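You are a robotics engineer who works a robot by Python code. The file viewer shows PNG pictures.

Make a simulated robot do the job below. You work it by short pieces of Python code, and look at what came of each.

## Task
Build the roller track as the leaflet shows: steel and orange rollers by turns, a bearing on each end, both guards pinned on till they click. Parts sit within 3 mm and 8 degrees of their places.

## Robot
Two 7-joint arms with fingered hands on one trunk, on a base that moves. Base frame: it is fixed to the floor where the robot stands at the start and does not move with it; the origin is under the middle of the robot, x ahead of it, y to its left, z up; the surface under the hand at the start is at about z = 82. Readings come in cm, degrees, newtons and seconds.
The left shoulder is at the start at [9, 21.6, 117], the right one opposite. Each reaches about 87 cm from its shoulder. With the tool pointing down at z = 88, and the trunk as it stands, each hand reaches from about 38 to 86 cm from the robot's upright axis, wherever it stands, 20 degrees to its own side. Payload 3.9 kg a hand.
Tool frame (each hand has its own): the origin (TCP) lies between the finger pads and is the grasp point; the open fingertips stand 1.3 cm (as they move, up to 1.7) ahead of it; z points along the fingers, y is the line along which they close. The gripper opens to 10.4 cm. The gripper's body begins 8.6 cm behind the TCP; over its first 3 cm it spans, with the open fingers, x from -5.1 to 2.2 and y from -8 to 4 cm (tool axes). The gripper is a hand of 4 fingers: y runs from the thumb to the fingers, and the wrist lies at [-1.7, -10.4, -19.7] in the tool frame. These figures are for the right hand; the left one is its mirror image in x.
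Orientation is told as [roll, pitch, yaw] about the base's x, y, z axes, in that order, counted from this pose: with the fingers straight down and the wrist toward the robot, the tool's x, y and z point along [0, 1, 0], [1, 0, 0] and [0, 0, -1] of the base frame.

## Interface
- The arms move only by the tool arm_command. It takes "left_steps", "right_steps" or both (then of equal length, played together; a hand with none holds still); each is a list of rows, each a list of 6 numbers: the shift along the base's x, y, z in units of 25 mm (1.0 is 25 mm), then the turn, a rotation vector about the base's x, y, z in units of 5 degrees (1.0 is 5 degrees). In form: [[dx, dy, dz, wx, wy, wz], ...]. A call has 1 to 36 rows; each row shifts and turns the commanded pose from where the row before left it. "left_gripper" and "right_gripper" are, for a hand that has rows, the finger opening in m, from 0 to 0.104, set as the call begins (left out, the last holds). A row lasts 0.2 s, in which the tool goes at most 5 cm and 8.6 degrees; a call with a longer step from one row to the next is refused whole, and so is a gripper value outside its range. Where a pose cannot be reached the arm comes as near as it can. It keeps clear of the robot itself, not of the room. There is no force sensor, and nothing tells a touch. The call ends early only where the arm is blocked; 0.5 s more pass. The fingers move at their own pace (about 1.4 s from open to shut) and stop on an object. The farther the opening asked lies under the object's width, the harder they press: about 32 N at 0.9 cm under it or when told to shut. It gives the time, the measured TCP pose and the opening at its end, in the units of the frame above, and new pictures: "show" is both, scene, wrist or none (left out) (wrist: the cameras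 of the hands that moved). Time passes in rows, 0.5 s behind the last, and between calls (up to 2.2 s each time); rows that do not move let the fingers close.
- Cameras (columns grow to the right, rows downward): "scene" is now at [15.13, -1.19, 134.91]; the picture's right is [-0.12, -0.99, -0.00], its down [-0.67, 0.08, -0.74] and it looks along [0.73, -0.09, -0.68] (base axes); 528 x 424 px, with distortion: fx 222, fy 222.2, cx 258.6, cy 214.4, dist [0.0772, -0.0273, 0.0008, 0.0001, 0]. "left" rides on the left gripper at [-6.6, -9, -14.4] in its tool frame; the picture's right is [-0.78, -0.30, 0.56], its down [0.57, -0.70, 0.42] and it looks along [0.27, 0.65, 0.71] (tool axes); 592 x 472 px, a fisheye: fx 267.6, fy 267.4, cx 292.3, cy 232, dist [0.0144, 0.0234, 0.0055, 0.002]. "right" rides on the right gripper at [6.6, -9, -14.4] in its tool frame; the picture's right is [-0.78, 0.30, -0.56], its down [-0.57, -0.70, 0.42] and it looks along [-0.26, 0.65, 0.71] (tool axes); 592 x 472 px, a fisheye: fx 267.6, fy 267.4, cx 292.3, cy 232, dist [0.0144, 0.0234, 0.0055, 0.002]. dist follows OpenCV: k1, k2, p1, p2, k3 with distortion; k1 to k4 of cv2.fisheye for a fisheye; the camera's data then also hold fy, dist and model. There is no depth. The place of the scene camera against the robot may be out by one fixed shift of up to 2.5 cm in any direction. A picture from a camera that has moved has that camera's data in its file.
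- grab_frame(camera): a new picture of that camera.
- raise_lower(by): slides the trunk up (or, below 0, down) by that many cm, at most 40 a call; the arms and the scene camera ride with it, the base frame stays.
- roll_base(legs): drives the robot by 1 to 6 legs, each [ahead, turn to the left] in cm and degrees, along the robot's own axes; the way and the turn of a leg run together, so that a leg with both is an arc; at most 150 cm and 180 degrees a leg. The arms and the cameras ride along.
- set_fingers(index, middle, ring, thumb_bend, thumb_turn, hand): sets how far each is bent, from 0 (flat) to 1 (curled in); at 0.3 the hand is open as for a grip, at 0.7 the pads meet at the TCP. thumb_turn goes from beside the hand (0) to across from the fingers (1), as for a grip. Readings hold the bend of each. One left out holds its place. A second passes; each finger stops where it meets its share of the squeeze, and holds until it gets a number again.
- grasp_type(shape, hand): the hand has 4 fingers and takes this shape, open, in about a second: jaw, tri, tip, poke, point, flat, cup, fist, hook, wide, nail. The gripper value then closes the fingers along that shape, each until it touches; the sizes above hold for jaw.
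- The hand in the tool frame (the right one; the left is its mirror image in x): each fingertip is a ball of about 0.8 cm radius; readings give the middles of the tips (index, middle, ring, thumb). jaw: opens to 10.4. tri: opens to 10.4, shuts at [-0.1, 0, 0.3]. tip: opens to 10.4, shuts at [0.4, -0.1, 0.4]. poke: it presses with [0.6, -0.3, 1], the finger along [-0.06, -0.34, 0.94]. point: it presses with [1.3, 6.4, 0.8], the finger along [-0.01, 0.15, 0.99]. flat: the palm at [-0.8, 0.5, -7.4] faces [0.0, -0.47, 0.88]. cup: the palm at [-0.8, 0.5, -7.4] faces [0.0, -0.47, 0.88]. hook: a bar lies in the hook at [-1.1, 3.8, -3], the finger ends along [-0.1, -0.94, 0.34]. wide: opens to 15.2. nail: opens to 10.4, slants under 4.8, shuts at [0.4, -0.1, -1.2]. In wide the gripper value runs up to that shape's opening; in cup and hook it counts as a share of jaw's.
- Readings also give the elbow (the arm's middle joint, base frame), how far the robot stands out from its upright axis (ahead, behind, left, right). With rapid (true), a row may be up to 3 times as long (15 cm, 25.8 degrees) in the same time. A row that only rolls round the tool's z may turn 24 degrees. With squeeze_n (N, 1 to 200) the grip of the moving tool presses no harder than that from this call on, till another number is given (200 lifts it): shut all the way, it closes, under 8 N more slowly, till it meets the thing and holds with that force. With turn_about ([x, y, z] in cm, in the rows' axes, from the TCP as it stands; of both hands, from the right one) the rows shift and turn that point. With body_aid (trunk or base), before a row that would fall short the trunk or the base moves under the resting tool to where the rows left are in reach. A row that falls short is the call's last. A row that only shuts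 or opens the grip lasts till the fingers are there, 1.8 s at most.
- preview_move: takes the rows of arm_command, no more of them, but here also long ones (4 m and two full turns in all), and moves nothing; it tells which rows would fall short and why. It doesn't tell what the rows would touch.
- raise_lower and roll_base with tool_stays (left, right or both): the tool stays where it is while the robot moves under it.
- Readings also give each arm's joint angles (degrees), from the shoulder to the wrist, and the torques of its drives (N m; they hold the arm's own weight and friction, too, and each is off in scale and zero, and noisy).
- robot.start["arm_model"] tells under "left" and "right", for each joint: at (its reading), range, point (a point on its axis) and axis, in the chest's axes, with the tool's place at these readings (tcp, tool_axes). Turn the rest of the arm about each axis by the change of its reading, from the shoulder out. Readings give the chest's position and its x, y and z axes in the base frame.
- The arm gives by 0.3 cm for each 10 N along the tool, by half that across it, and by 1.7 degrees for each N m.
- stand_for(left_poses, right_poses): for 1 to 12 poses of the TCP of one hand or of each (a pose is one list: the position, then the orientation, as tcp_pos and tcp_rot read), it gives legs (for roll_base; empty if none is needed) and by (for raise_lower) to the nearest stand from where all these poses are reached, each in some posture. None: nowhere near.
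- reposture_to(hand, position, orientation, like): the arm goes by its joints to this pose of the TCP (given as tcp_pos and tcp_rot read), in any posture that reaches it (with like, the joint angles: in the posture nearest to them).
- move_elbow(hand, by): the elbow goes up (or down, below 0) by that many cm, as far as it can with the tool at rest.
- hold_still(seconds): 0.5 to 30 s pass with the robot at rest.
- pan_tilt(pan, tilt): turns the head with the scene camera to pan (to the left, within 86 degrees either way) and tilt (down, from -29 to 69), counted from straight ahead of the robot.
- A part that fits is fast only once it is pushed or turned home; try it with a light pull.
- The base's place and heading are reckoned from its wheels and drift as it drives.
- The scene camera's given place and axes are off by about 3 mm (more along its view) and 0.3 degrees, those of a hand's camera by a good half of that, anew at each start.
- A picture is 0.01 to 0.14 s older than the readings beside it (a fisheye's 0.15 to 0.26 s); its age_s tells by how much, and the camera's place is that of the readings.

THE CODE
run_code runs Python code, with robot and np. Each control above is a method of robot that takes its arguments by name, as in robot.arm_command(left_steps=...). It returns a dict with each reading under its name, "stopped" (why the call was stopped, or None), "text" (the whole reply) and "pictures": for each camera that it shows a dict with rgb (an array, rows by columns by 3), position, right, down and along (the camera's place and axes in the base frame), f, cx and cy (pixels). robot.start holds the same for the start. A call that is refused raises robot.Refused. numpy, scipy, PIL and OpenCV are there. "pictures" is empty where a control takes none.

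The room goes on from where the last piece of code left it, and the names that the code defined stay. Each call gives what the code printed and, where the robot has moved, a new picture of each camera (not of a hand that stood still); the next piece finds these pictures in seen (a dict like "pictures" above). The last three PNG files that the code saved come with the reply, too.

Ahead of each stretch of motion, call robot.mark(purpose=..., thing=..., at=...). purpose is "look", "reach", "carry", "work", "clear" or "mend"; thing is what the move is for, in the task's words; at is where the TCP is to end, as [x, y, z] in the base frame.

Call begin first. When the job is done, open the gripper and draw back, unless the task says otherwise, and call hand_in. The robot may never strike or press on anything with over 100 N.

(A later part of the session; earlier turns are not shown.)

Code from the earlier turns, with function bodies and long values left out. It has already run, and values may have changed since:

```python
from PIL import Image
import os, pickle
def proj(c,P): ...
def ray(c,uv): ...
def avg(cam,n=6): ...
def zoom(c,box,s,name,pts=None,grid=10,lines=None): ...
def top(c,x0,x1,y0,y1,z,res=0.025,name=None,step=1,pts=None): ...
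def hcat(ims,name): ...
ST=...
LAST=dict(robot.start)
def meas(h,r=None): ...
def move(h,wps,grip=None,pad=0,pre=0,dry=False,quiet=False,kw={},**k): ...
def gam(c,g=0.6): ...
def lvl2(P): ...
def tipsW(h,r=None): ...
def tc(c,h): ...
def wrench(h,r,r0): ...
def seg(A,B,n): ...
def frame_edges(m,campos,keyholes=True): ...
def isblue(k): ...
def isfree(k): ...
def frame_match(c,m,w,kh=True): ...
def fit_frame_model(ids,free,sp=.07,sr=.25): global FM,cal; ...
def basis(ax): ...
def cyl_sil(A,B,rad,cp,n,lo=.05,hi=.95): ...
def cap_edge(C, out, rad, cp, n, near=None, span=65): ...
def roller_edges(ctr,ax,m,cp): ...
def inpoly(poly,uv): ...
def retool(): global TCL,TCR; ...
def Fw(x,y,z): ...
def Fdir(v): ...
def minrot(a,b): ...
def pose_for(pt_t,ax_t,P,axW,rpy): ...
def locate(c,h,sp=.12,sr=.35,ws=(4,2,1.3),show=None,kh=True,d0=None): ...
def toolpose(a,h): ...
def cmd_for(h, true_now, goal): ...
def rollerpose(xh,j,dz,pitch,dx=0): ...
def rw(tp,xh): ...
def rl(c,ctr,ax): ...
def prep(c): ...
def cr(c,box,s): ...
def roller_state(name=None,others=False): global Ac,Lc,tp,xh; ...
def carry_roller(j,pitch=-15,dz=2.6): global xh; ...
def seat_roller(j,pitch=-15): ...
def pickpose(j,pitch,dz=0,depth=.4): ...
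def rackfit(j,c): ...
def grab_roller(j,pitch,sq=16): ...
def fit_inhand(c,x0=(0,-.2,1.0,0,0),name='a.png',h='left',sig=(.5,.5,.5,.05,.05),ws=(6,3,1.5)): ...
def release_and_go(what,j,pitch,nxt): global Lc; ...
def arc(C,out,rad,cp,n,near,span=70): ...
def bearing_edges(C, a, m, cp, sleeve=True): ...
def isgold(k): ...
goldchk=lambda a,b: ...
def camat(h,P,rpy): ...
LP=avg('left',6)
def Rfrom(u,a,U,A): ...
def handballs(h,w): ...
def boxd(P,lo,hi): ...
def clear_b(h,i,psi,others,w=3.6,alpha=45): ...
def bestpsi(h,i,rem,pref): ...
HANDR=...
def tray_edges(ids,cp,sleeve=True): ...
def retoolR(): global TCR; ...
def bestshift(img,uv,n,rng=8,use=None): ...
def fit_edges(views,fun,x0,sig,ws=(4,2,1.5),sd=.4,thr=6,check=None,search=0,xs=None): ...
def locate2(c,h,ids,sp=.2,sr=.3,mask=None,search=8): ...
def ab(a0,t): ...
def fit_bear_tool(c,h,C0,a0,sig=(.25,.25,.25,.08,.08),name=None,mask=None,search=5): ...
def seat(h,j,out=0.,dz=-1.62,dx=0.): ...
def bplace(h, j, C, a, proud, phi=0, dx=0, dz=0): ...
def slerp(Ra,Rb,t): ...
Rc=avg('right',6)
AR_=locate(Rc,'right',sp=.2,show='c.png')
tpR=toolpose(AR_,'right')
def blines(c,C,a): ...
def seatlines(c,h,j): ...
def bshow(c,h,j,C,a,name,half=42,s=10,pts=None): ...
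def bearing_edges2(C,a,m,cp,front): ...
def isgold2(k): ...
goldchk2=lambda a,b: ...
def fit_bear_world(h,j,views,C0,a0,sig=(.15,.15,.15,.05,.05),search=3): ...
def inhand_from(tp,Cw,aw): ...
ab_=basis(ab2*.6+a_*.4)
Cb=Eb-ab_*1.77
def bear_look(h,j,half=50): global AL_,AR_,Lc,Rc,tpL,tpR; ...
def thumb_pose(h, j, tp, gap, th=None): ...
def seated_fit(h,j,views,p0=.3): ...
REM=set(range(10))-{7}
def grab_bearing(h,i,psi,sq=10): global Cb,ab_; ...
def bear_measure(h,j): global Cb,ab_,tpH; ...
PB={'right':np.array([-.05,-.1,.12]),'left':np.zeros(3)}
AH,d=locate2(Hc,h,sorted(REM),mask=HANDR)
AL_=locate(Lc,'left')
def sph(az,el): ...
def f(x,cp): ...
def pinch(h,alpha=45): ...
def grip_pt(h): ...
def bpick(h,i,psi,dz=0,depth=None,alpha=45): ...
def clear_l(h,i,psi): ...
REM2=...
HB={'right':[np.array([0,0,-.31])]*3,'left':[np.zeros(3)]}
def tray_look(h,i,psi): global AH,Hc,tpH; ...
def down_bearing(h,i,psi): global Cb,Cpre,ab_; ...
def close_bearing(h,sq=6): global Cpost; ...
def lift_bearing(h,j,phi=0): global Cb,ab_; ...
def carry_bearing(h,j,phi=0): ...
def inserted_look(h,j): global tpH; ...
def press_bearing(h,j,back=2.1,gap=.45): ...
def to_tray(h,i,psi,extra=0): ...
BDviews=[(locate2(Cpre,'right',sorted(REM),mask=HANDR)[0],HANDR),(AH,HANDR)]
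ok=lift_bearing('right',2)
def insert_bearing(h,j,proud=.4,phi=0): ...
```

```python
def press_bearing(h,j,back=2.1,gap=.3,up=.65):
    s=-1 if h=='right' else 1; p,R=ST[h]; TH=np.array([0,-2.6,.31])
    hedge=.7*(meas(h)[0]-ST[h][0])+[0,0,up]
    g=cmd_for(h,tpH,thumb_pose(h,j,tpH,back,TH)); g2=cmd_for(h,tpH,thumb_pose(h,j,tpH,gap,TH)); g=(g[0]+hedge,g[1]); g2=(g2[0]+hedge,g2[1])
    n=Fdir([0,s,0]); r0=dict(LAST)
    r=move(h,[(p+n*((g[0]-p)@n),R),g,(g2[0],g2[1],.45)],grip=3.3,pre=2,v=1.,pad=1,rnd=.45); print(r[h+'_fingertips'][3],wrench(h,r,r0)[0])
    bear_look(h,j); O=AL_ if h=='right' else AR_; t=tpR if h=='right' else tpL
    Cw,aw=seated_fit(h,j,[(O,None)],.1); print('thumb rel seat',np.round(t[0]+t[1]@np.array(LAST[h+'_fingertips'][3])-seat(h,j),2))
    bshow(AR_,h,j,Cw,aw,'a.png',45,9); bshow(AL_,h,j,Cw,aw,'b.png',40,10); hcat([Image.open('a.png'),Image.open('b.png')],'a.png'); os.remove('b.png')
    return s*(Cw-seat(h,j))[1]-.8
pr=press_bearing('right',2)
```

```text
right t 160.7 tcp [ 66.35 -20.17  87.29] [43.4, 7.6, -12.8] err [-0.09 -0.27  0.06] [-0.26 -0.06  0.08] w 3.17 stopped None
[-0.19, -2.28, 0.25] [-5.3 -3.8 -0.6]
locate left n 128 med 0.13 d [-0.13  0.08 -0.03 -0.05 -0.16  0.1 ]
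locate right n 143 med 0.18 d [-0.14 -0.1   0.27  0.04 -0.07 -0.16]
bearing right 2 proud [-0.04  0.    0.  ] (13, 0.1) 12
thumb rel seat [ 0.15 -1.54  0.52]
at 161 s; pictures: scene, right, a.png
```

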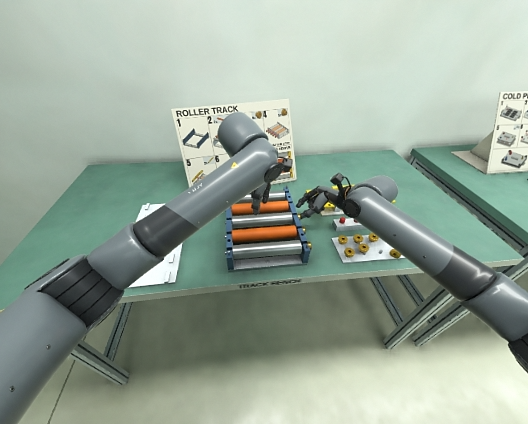

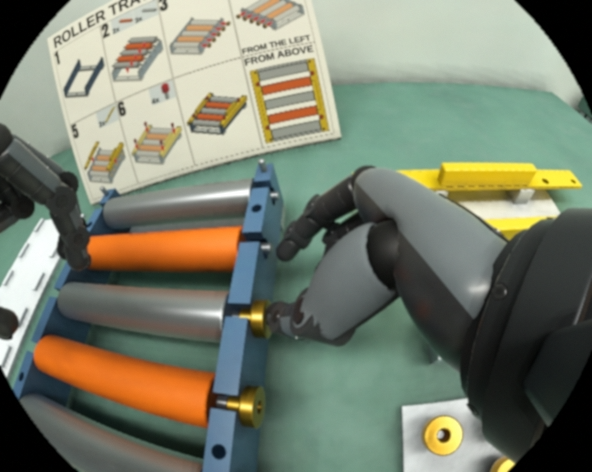

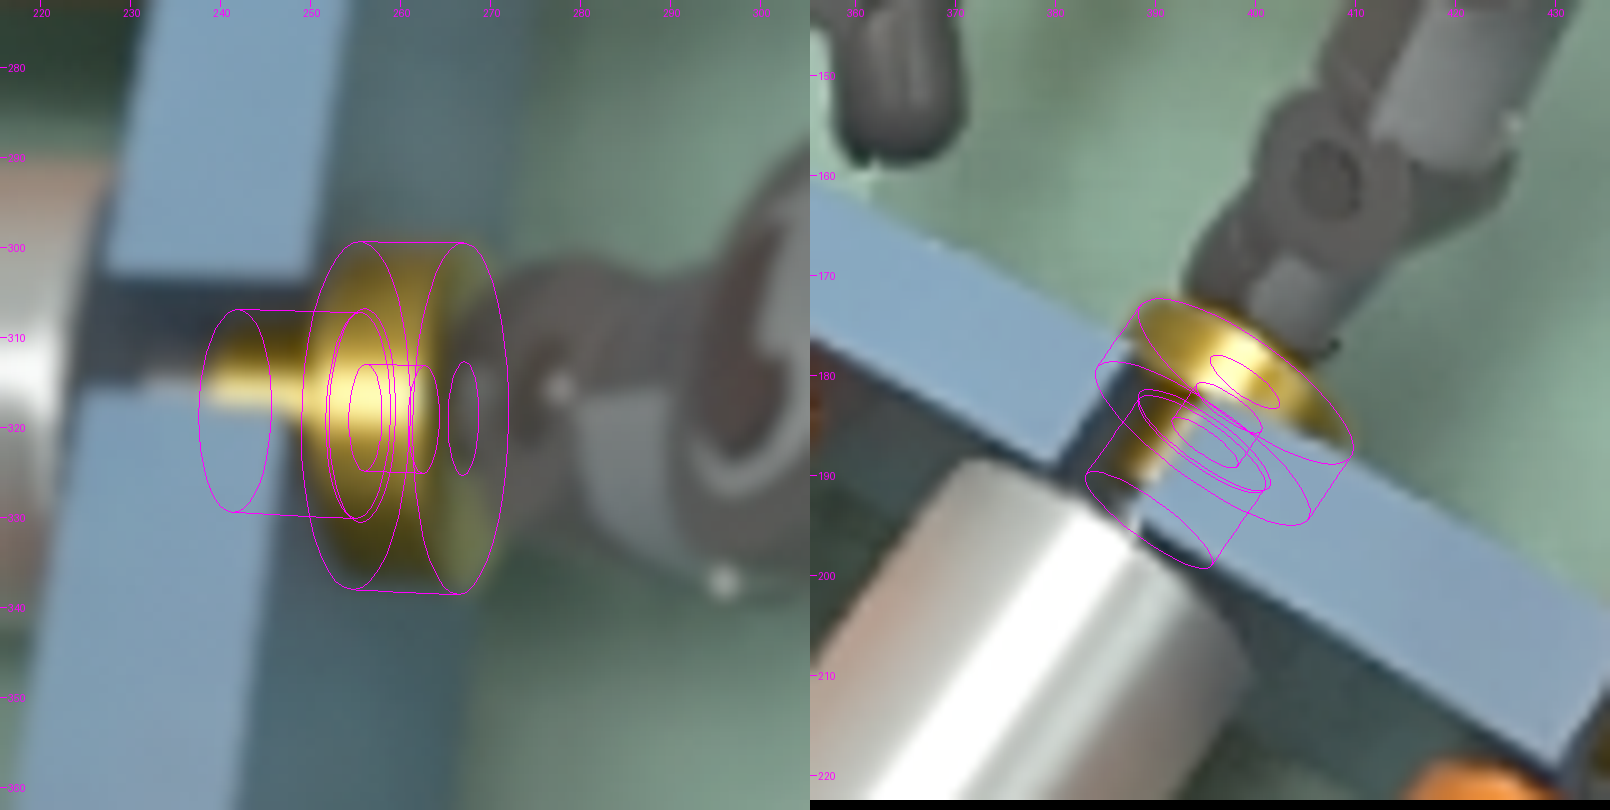

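```python
def fl(x,cp):
    C=np.r_[x[:2],x[3]];a=sph(x[2],x[4]);B=C+a*.8
    L=[arc(C,-a,1.3,cp,14,False,85),arc(B,a,1.3,cp,14,True,80),arc(C,-a,.42,cp,5,False,70),arc(C,-a,.42,cp,5,True,70),arc(C,-a,1.3,cp,8,True,50)]
    return np.vstack([l[0] for l in L]),np.vstack([l[1] for l in L])
x,sg,q,M=fit_edges(BDviews,fl,[50.1,-42.1,-48,83.55,0],[.4,.4,15,.15,2],ws=(3,2,1.5),sd=.5,thr=3,check=goldchk2,search=6); print(np.round(x,2),np.round(sg,2),q)
BD=(np.r_[x[:2],x[3]],sph(x[2],x[4]))
for (c,_),n in zip(BDviews,('a.png','b.png')):
    cx,cy=proj(c,BD[0])[0].astype(int); zoom(gam(c,.6),(cx-50,cy-50,cx+50,cy+50),7,n,lines=blines(c,*BD))
hcat([Image.open('a.png'),Image.open('b.png')],'a.png'); os.remove('b.png')
def clear_l(h,i,psi):
    p,R=bpick(h,i,psi); P,r=handballs(h,3.6); P=p+P@R.T
    return min(clear_b(h,i,psi,REM2),(np.linalg.norm(P-(BD[0]+.4*BD[1]),axis=1)-r-1.4).min())
for order in((3,2),(2,3)):
    REM2=set(REM)
    for i in order:
        print(i,[(p,round(float(clear_l('right',i,p)),2)) for p in range(-20,61,10)]); REM2.discard(i)
```

```text
[ 50.05 -42.07 -49.07  83.5    2.32] [0.01 0.02 0.59 0.01 0.43] (84, 0.25)
3 [(-20, 0.13), (-10, 0.2), (0, 0.28), (10, 0.04), (20, -0.02), (30, 0.13), (40, 0.54), (50, 0.29), (60, -0.19)]
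2 [(-20, -0.21), (-10, 0.05), (0, 0.41), (10, 0.77), (20, 1.08), (30, 1.17), (40, 0.76), (50, 0.27), (60, -0.2)]
2 [(-20, -0.21), (-10, 0.05), (0, 0.41), (10, 0.77), (20, 1.08), (30, 1.17), (40, 0.76), (50, 0.27), (60, -0.2)]
3 [(-20, 0.13), (-10, 0.2), (0, 0.28), (10, 0.04), (20, -0.02), (30, 0.13), (40, 0.54), (50, 1.12), (60, 1.84)]
at 161 s; pictures: a.png
```

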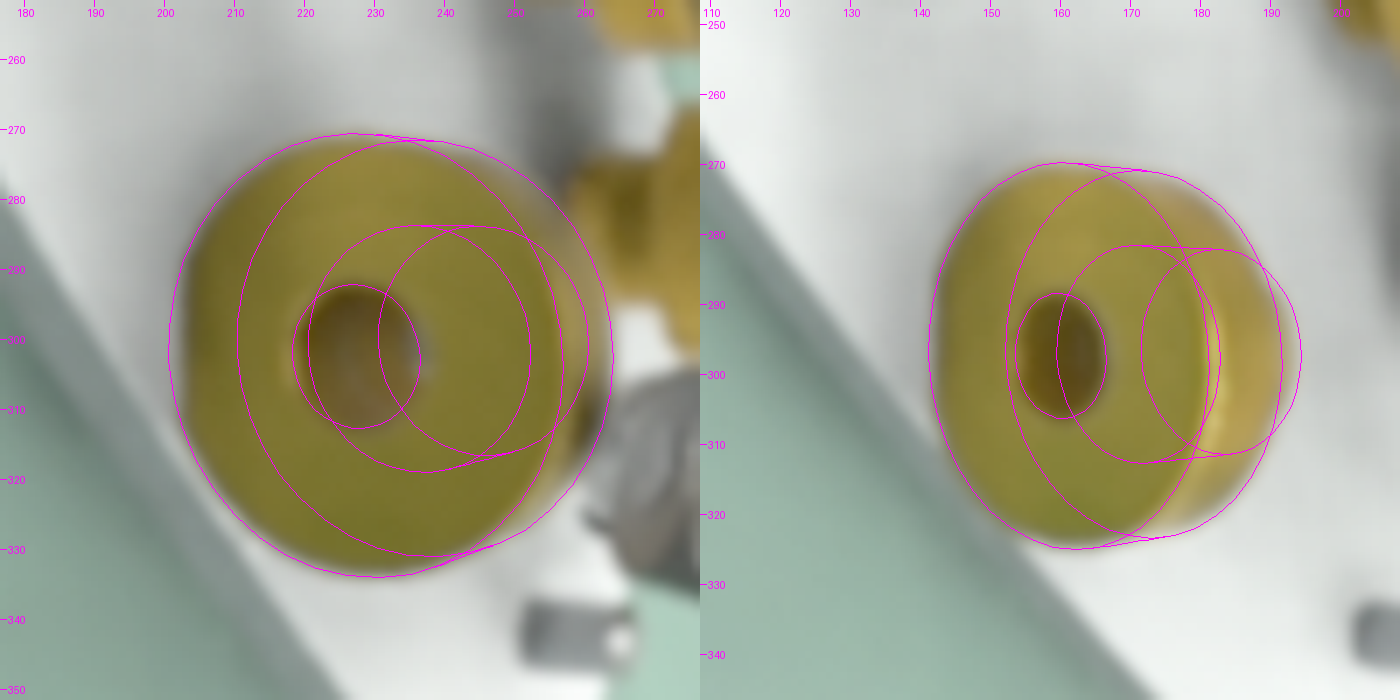

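```python
DEPTH=.31
to_tray('right',2,25)
down_bearing('right',2,25); close_bearing('right')
```

```text
right t 164.9 tcp [ 56.3  -39.14  88.04] [-44.1, -10.3, 16.4] err [ 0.03  0.08 -0.03] [-0.13  0.21 -0.32] w 3.56 stopped None
locate2 (292, 0.47) d [-0.11 -0.03  0.09 -0.32  0.13 -0.24]
true-cmd [-0.02  0.18 -0.3 ] true-read [ 0.04  0.09 -0.23] [0.92, 2.54, 0.44] [0.01, -2.76, 0.36]
right t 166.4 tcp [ 56.23 -39.32  84.5 ] [-43.9, -10.4, 16.4] err [-0.04  0.   -0.07] [ 0.21  0.25 -0.36] w 3.56 stopped None
locate2 (218, 0.4) d [-0.35  0.01  0.08 -0.33  0.06 -0.08]
bearing in hand [-0.03  0.03  0.34] [ 0.682 -0.183  0.708] tilt [-0.   0.1] [0.02 0.04 0.05 0.   0.  ] (40, 0.34)
offset u, side, depth [-0.08 -0.31  0.3 ]
correcting [-0.   -0.18 -0.01]
right t 167.1 tcp [ 56.27 -39.38  84.47] [-43.9, -10.4, 16.4] err [ 0.    0.12 -0.09] [ 0.21  0.25 -0.36] w 3.56 stopped None
locate2 (223, 0.42) d [-0.28 -0.05  0.06 -0.27  0.08 -0.15]
bearing in hand [0.02 0.02 0.3 ] [ 0.682 -0.183  0.708] tilt [-0.1  0.1] [0.02 0.04 0.05 0.   0.  ] (41, 0.31)
offset u, side, depth [-0.07 -0.24  0.3 ]
right t 168.6 tcp [ 56.21 -39.29  84.55] [-43.9, -10.4, 16.4] err [-0.06  0.21 -0.01] [ 0.21  0.25 -0.36] w 1.81 stopped None
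[0.73 1.53 0.48] [-0.07 -1.98  0.34] gap 3.6
bearing in hand [0.05 0.08 0.22] [ 0.685 -0.196  0.701] tilt [-0.5  0.9] [0.03 0.05 0.07 0.01 0.01] (34, 0.29)
at 169 s; pictures: scene, right, a.png
```

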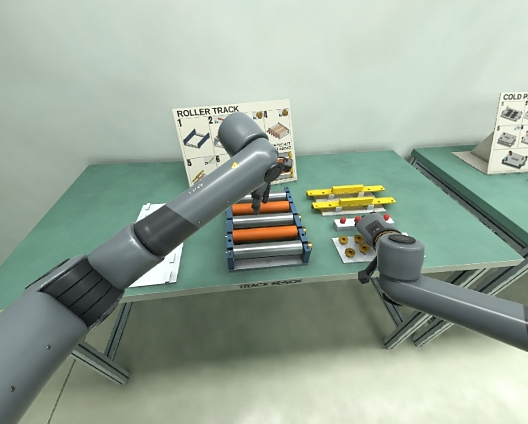

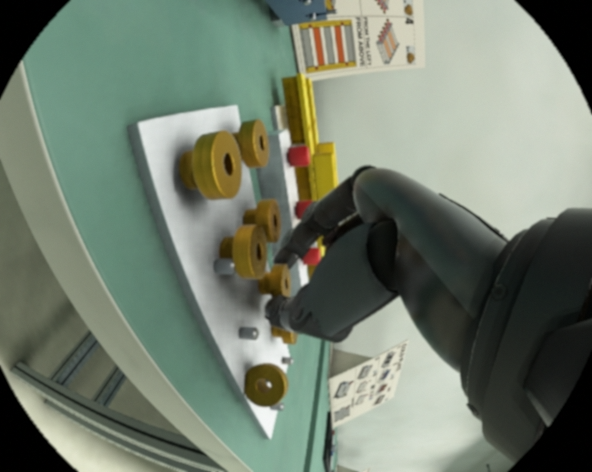

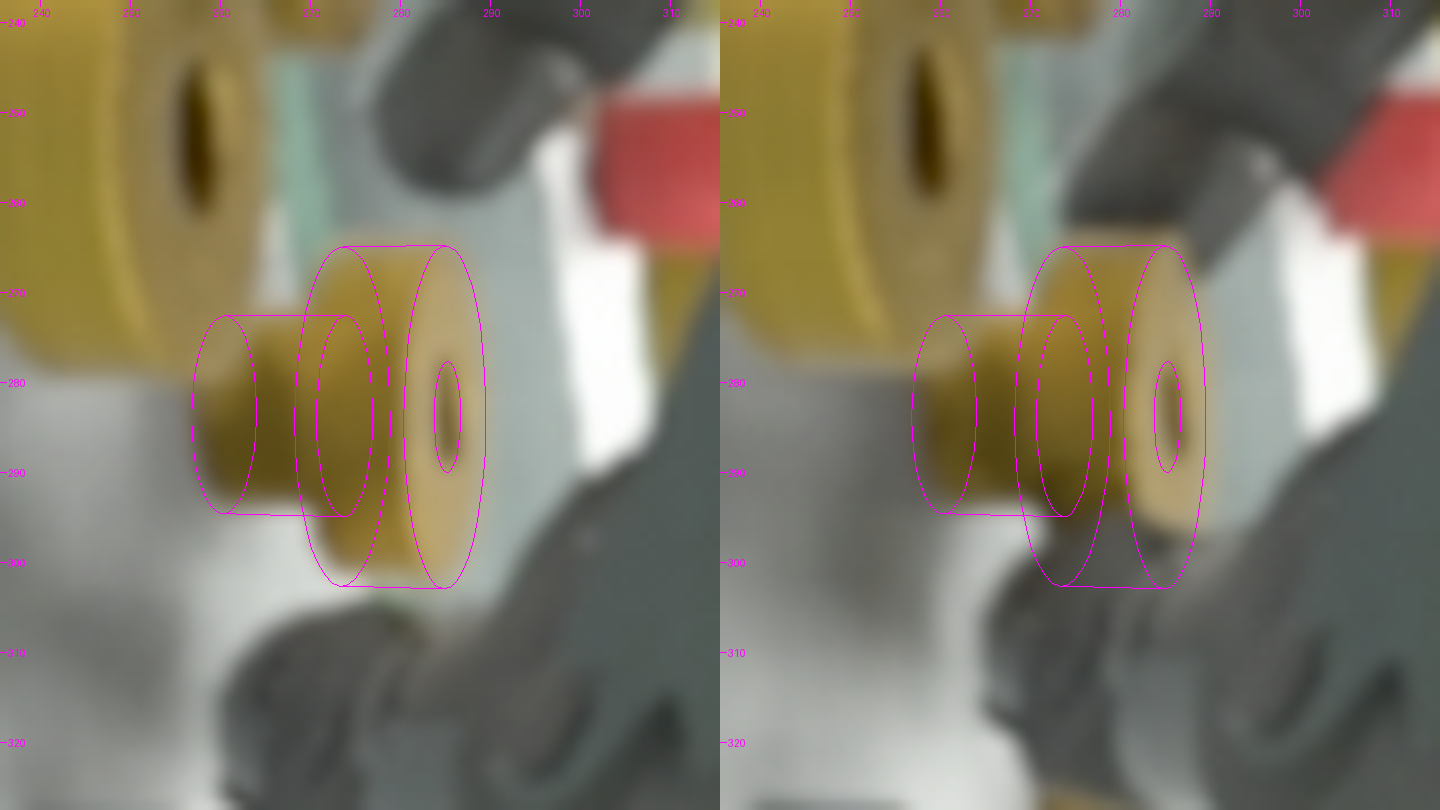

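```python
REM.discard(2)
CUR=np.array([(-3.3,1.1,-2.3),(-3.2,-.2,-3.0),(-3.1,-1.5,-3.7),(-3.3,2,-4.5),(-3.4,2.8,-6.5),(-1.1,1.1,-2.0),(-4.1,0,-9),(-4.1,-3,-11),(-4.1,2,-8)])
for j in(3,4):
    for pr_ in(2.5,.5):
        p,R=bplace('right',j,Cb,ab_,pr_); P=p+CUR@R.T
        d=np.minimum.reduce([boxd(P,(69.9,-53.6,82),(73.2,-25.1,84.95)),boxd(P,(77,-53.6,82),(80.3,-25.1,84.95)),boxd(P,(70,-45,82),(79,-33.6,87.1))])-1.
        print(j,pr_,np.round(P[0],1),np.round(d,1))
ok=lift_bearing('right',3); print(ok)
```

```text
3 2.5 [ 70.1 -25.6  85.9] [-0.1  1.   2.4  1.3  2.6  1.5  3.5  5.9  2.9]
3 0.5 [ 70.1 -23.6  85.9] [0.8 1.4 2.6 1.3 2.6 2.9 4.4 6.7 3.2]
4 2.5 [ 75.7 -25.6  85.9] [0.6 1.1 1.4 1.4 2.6 1.7 3.2 4.3 2.9]
4 0.5 [ 75.7 -23.6  85.9] [1.2 1.4 1.7 1.4 2.6 3.  4.3 5.4 3.3]
right t 170.4 tcp [ 56.36 -39.49  87.74] [-43.9, -10.4, 16.4] err [ 0.09  0.01 -0.02] [ 0.21  0.25 -0.36] w 1.81 stopped None
[0.73 1.53 0.48] [-0.08 -1.91  0.3 ] gap 3.54
bearing in hand [-0.03  0.17  0.31] [ 0.666 -0.202  0.718] tilt [1.  1.2] [0.03 0.05 0.07 0.01 0.01] (36, 0.3)
True
at 170 s; pictures: scene, right, c.png
```

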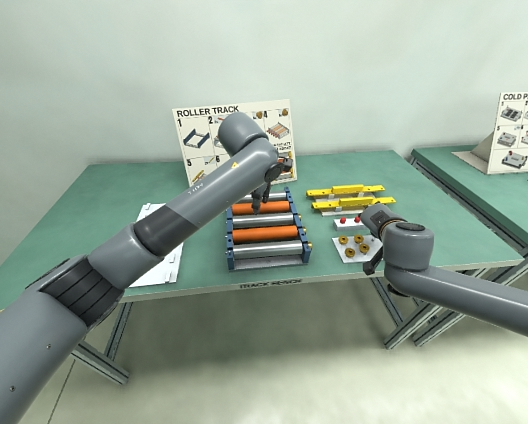

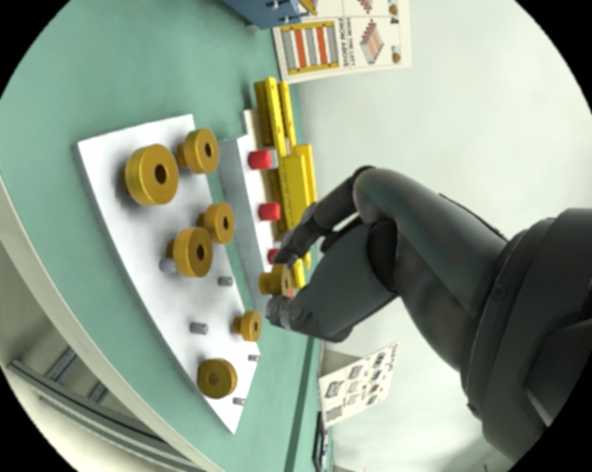

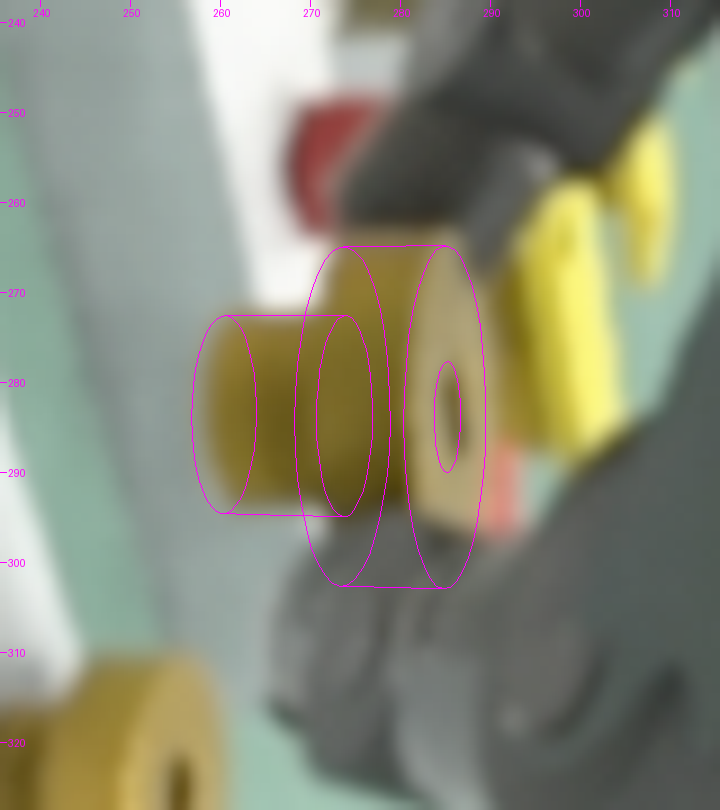

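```python
Lc=avg('left',4); AL_=locate(Lc,'left'); tpL=toolpose(AL_,'left')
# guard ends, from the resting left camera and the first pictures
LPa=locate(LP,'left')
zoom(gam(LP,.8),(325,85,405,140),12,'a.png')
top(LPa,68,82,-30,-23,84.9,res=.015,name='b.png')
# ring finger of the left hand as the right camera saw it (last pressing pose)
tl=tipsW('left'); c=AR_; zoom(gam(Rc,.55),(0,120,110,260),7,'c.png',pts=proj(c,tl))
print(c['position'])
```

```text
locate left n 125 med 0.11 d [-0.13  0.06  0.11 -0.14  0.1  -0.  ]
locate left n 145 med 0.11 d [-0.05  0.02 -0.   -0.11 -0.18  0.1 ]
[ 58.72418737 -23.50305087 102.86756447]
at 170 s; pictures: a.png, b.png, c.png
```

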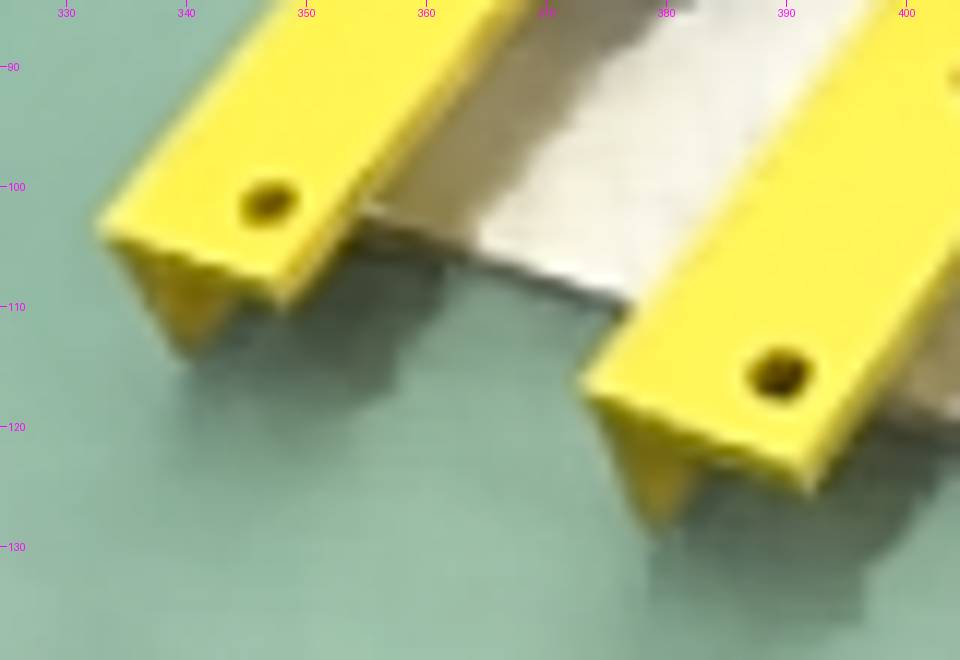

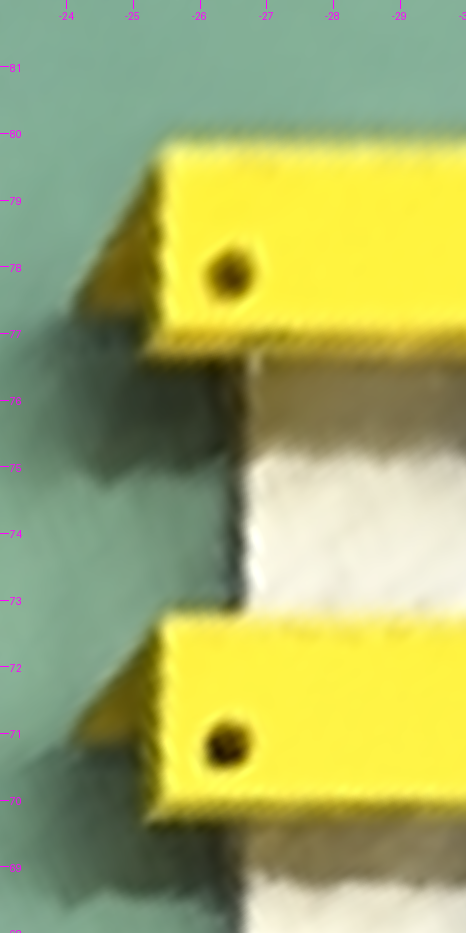

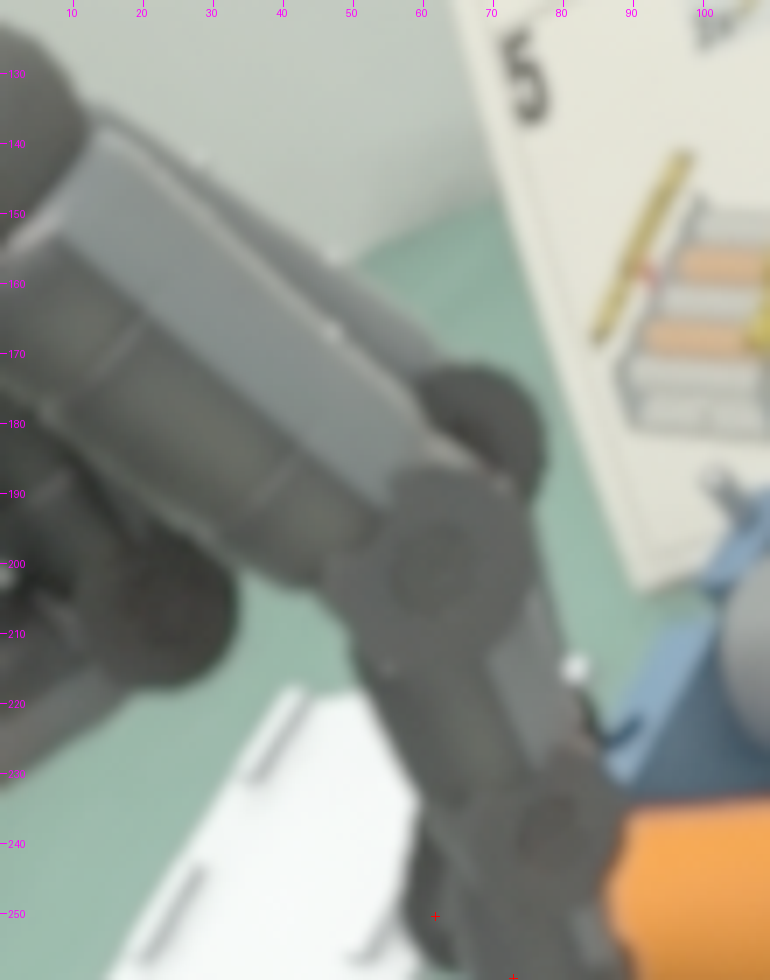

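```python
pL,RL=tpL
def in_tool_plane(c,uv,x):
    o=RL.T@(c['position']-pL); d=RL.T@ray(c,uv)[0]; return o+d*(x-o[0])/d[0]
for nm,uv,x in(('ring PIP',(23.5,206),2.5),('index PIP',(61,200.5),-1.8),('index DIP',(78.5,238),-1.75),('index MCP',(-2,140),-1.5),('mid PIP',(66,183),.5)): print(nm,np.round(in_tool_plane(c,uv,x),2))
print(LAST['left_fingertips'])
```

```text
ring PIP [ 2.5   2.93 -3.18]
index PIP [-1.8   4.45 -3.22]
index DIP [-1.75  4.04 -0.72]
index MCP [-1.5   3.41 -7.62]
mid PIP [ 0.5   5.76 -3.18]
[[-0.89, 3.04, 0.4], [1.09, 3.02, 0.35], [2.98, -0.67, -5.39], [0.0, -3.14, 0.33]]
at 170 s; pictures: none, as the robot has not moved
```

```python
def carry_bearing(h,j,phi=0,proud=2.3,dz=0):
    s=-1 if h=='right' else 1
    g=bplace(h,j,Cb,ab_,proud,phi,dz=dz); g=(g[0]+PB[h],g[1]); p,R=ST[h]
    wps=[(p+[0,0,2.5]+basis((g[0]-p)*[1,1,0])*2,slerp(R,g[1],.08)),(g[0]+[0,s*2.5,4.2],slerp(R,g[1],.88)),(g[0],g[1],1.5)]
    r=move(h,wps,pad=2,rnd=1.8); ft=np.array(r[h+'_fingertips']); print(ft[0],ft[3],'gap',round(np.linalg.norm(ft[0]-ft[3]),2))
    bear_measure(h,j)
ab_=basis(ab_+[0,-.035,0]); PB['right']=np.array([-.12,-.12,.12])
carry_bearing('right',3,phi=12,dz=.25)
```

```text
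right t 174.3 tcp [ 69.51 -21.26  87.16] [47.0, -3.6, -12.8] err [-0.15  0.17  0.11] [ 0.07 -0.03 -0.2 ] w 1.67 stopped None
[0.73 1.53 0.48] [ 0.03 -1.92  0.33] gap 3.52
locate left n 123 med 0.13 d [-0.16  0.06  0.13 -0.17  0.02  0.01]
locate right n 95 med 0.21 d [-0.07 -0.17  0.27  0.15 -0.03 -0.22]
sleeve end dx,out,dz [0.05 1.34 0.29] proud 2.31 axis deg x,z [0.5 0. ] [0.02 0.01 0.02 0.01 0.01] (78, 0.28)
in hand [0.05 0.01 0.2 ] [ 0.675 -0.21   0.707] was [0.02 0.02 0.3 ] [ 0.677 -0.215  0.704]
at 174 s; pictures: scene, right, a.png
```

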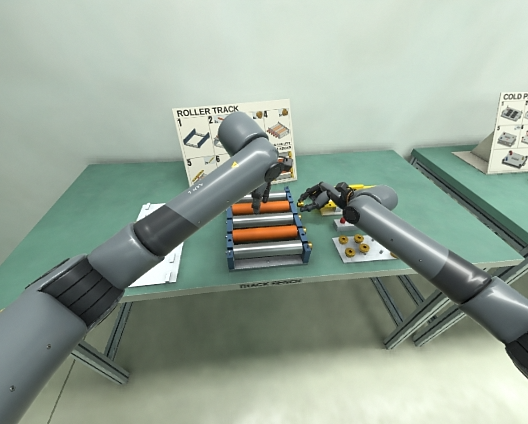

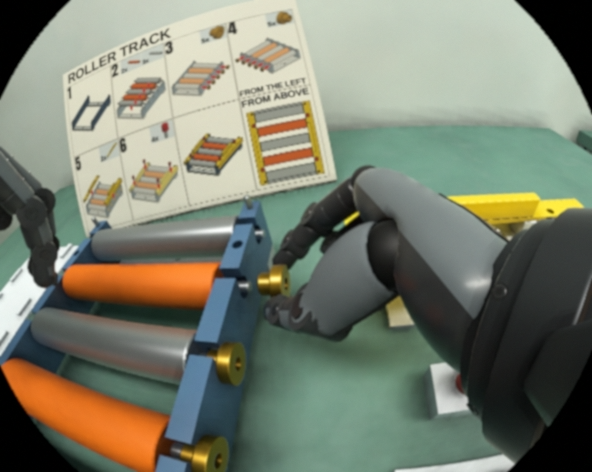

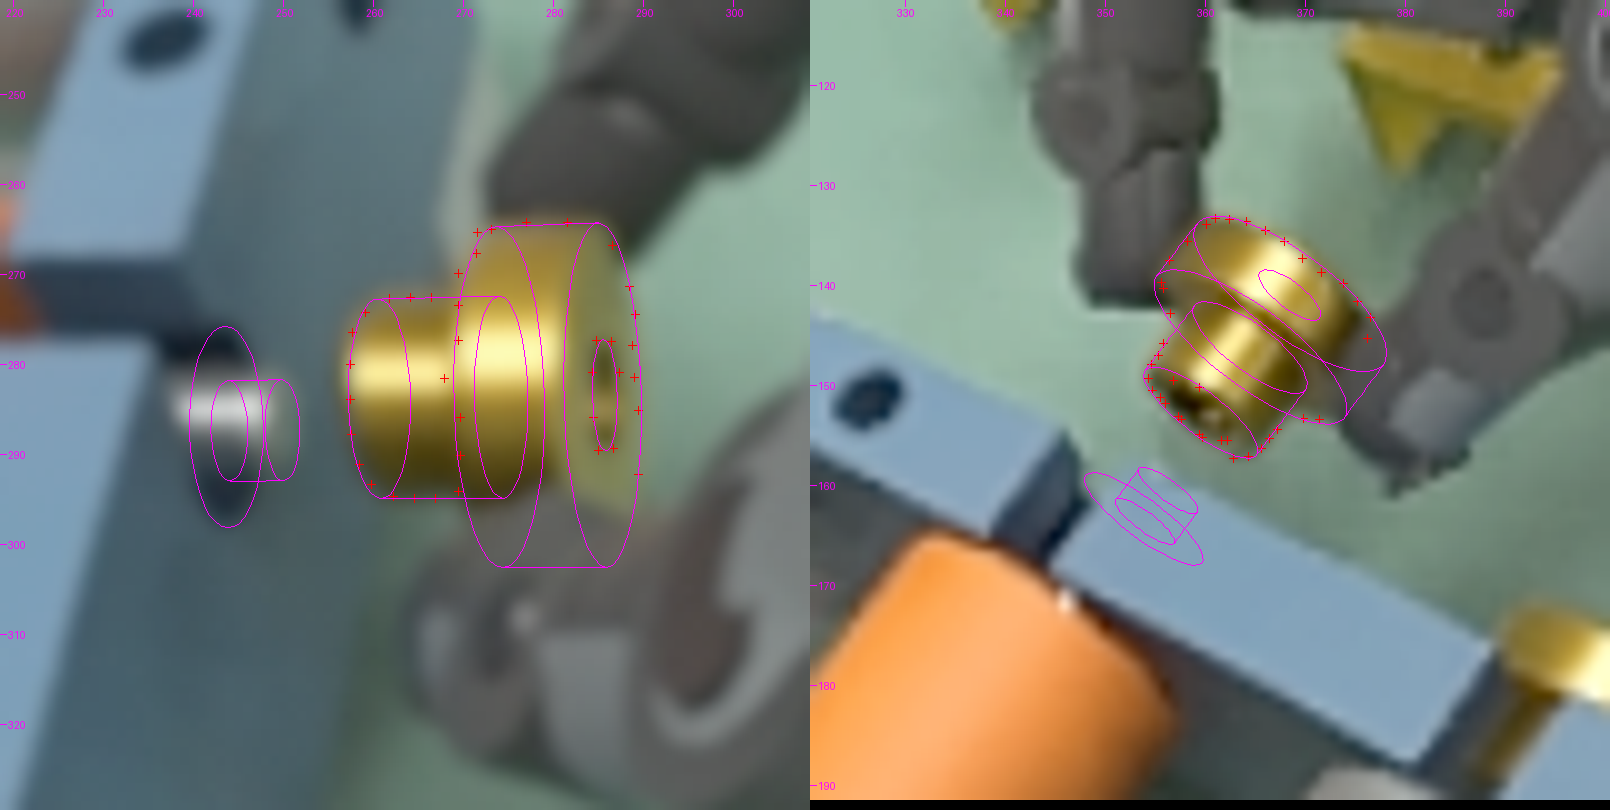

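```python
pr=insert_bearing('right',3,phi=12)
```

```text
right t 176.2 tcp [ 69.71 -19.6   86.72] [47.0, -3.5, -12.2] err [ 0.14 -0.14 -0.08] [0.17 0.36 0.  ] w 1.68 stopped None
[0.73 1.53 0.48] [-0.27 -1.94  0.25] [-4.  -3.   1.2]
locate left n 122 med 0.14 d [-0.05  0.1  -0.02 -0.12 -0.12  0.1 ]
locate right n 98 med 0.25 d [-0.11 -0.17  0.38  0.17  0.06 -0.17]
by hand: proud 0.53 [ 0.02 -1.33  0.05]
at 176 s; pictures: scene, right, a.png
```

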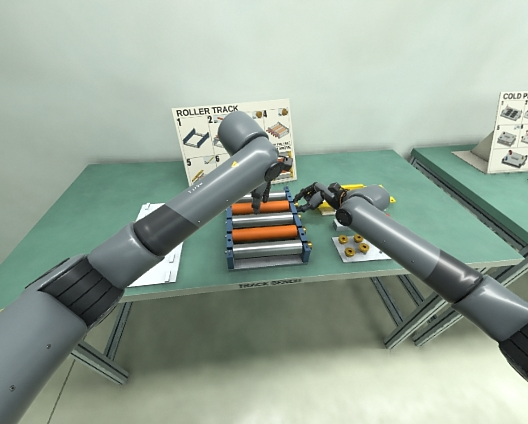

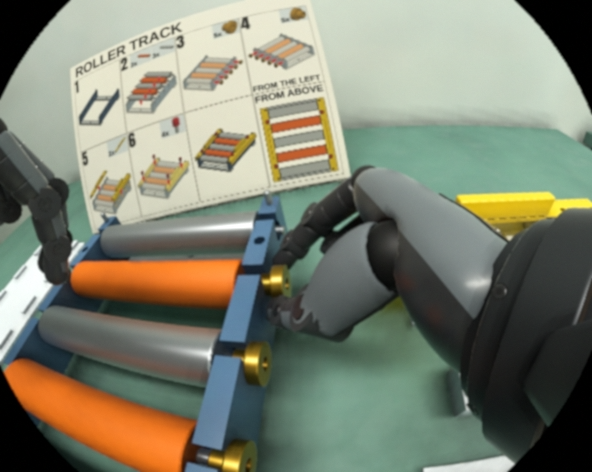

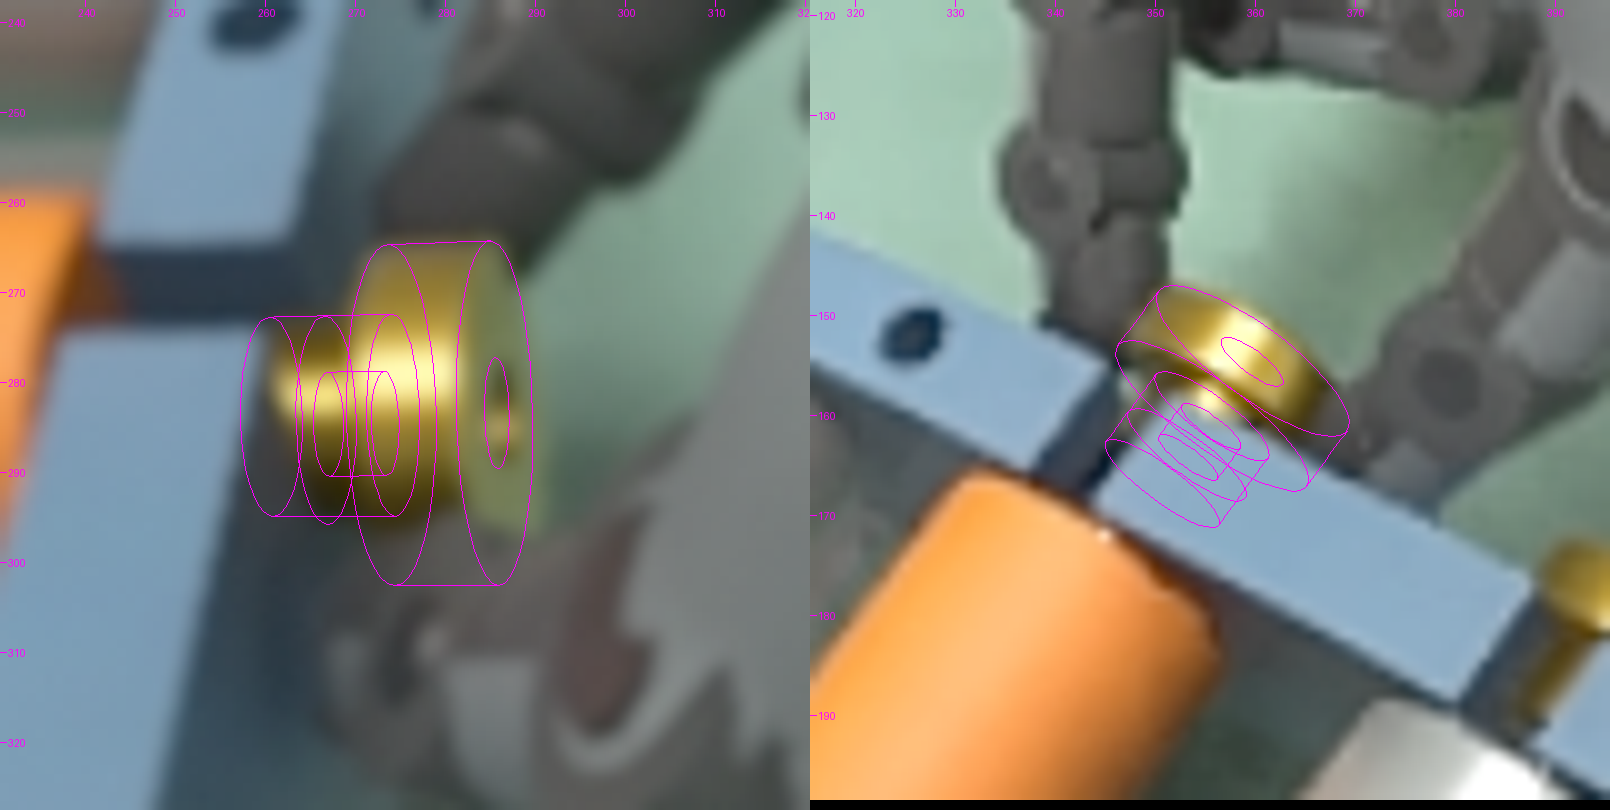

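```python
import inspect
print(press_bearing('right',3))
```

```text
right t 180.5 tcp [ 72.12 -20.2   87.64] [46.8, -3.4, -12.3] err [-0.06 -0.27  0.04] [-0.    0.5  -0.11] w 2.92 stopped None
[-0.19, -2.45, 0.24] [-6.9 -4.   0.6]
locate left n 120 med 0.11 d [ 0.06 -0.   -0.08 -0.08 -0.04  0.03]
locate right n 92 med 0.23 d [-0.14 -0.03  0.2   0.09  0.01 -0.22]
bearing right 3 proud [-0.04 -0.   -0.  ] (13, 0.19) 12
thumb rel seat [ 0.09 -1.54  0.52]
-0.035216463234280626
at 181 s; pictures: scene, right, a.png
```

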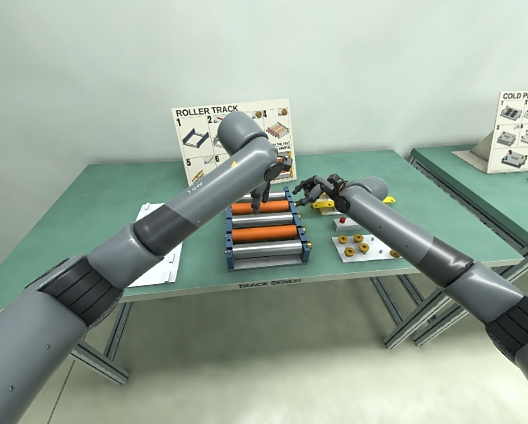

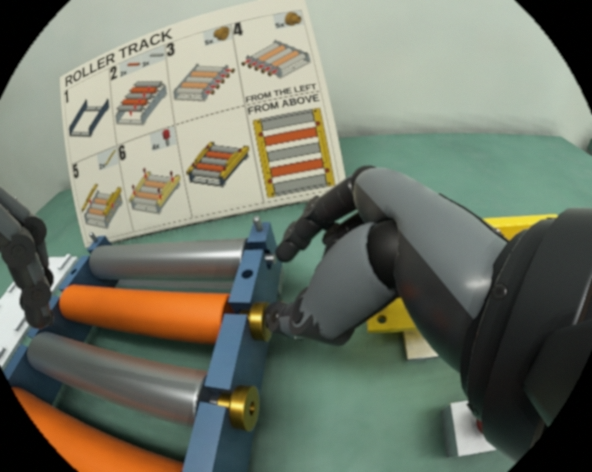

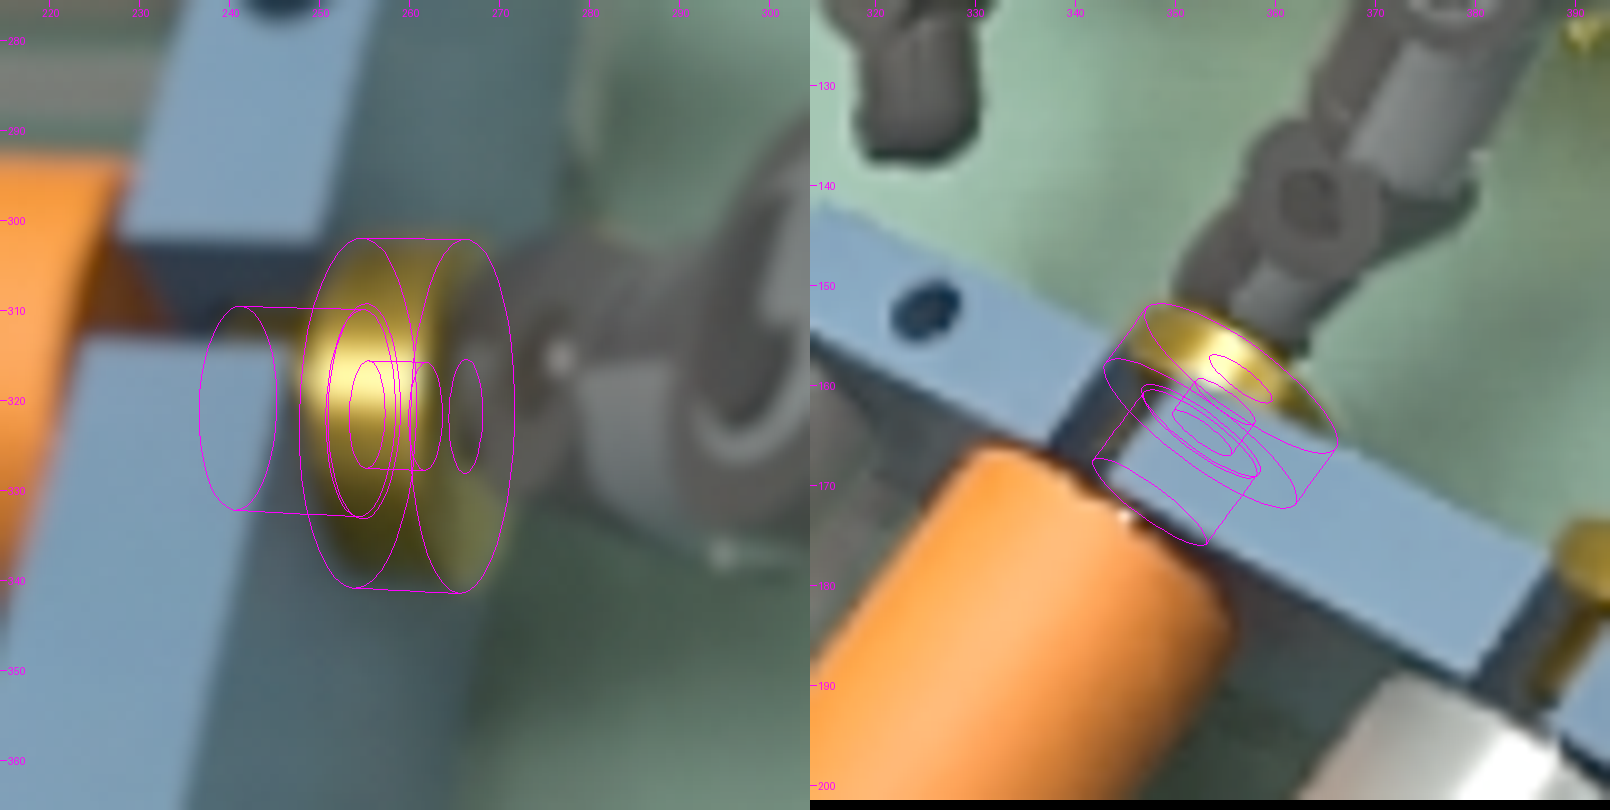

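```python
to_tray('right',3,52)
down_bearing('right',3,52)
T=tc(Cpre,'right'); cx,cy=proj(T,Cb+ab_*.6)[0].astype(int); zoom(gam(Cpre,.7),(cx-60,cy-60,cx+60,cy+60),7,'a.png',lines=blines(T,Cb,ab_))
```

```text
right t 184.9 tcp [ 56.4  -43.87  88.18] [-43.7, -10.3, 43.5] err [0.16 0.09 0.14] [ 0.07  0.4  -0.15] w 3.8 stopped None
locate2 (248, 0.42) d [-0.29  0.24  0.15 -0.17 -0.06 -0.09]
true-cmd [ 0.06  0.02 -0.22] true-read [-0.   -0.12 -0.34] [0.96, 2.48, 0.45] [0.0, -2.68, 0.32]
right t 186.4 tcp [ 56.35 -43.78  84.73] [-44.1, -10.6, 43.7] err [0.15 0.2  0.17] [ 0.09 -0.03 -0.02] w 3.8 stopped None
locate2 (214, 0.37) d [-0.34  0.1   0.16 -0.11 -0.25 -0.23]
bearing in hand [ 0.03 -0.01  0.17] [ 0.683 -0.191  0.705] tilt [0.  0.1] [0.02 0.03 0.05 0.   0.  ] (32, 0.25)
offset u, side, depth [-0.1  -0.14  0.38]
at 186 s; pictures: scene, right, a.png
```

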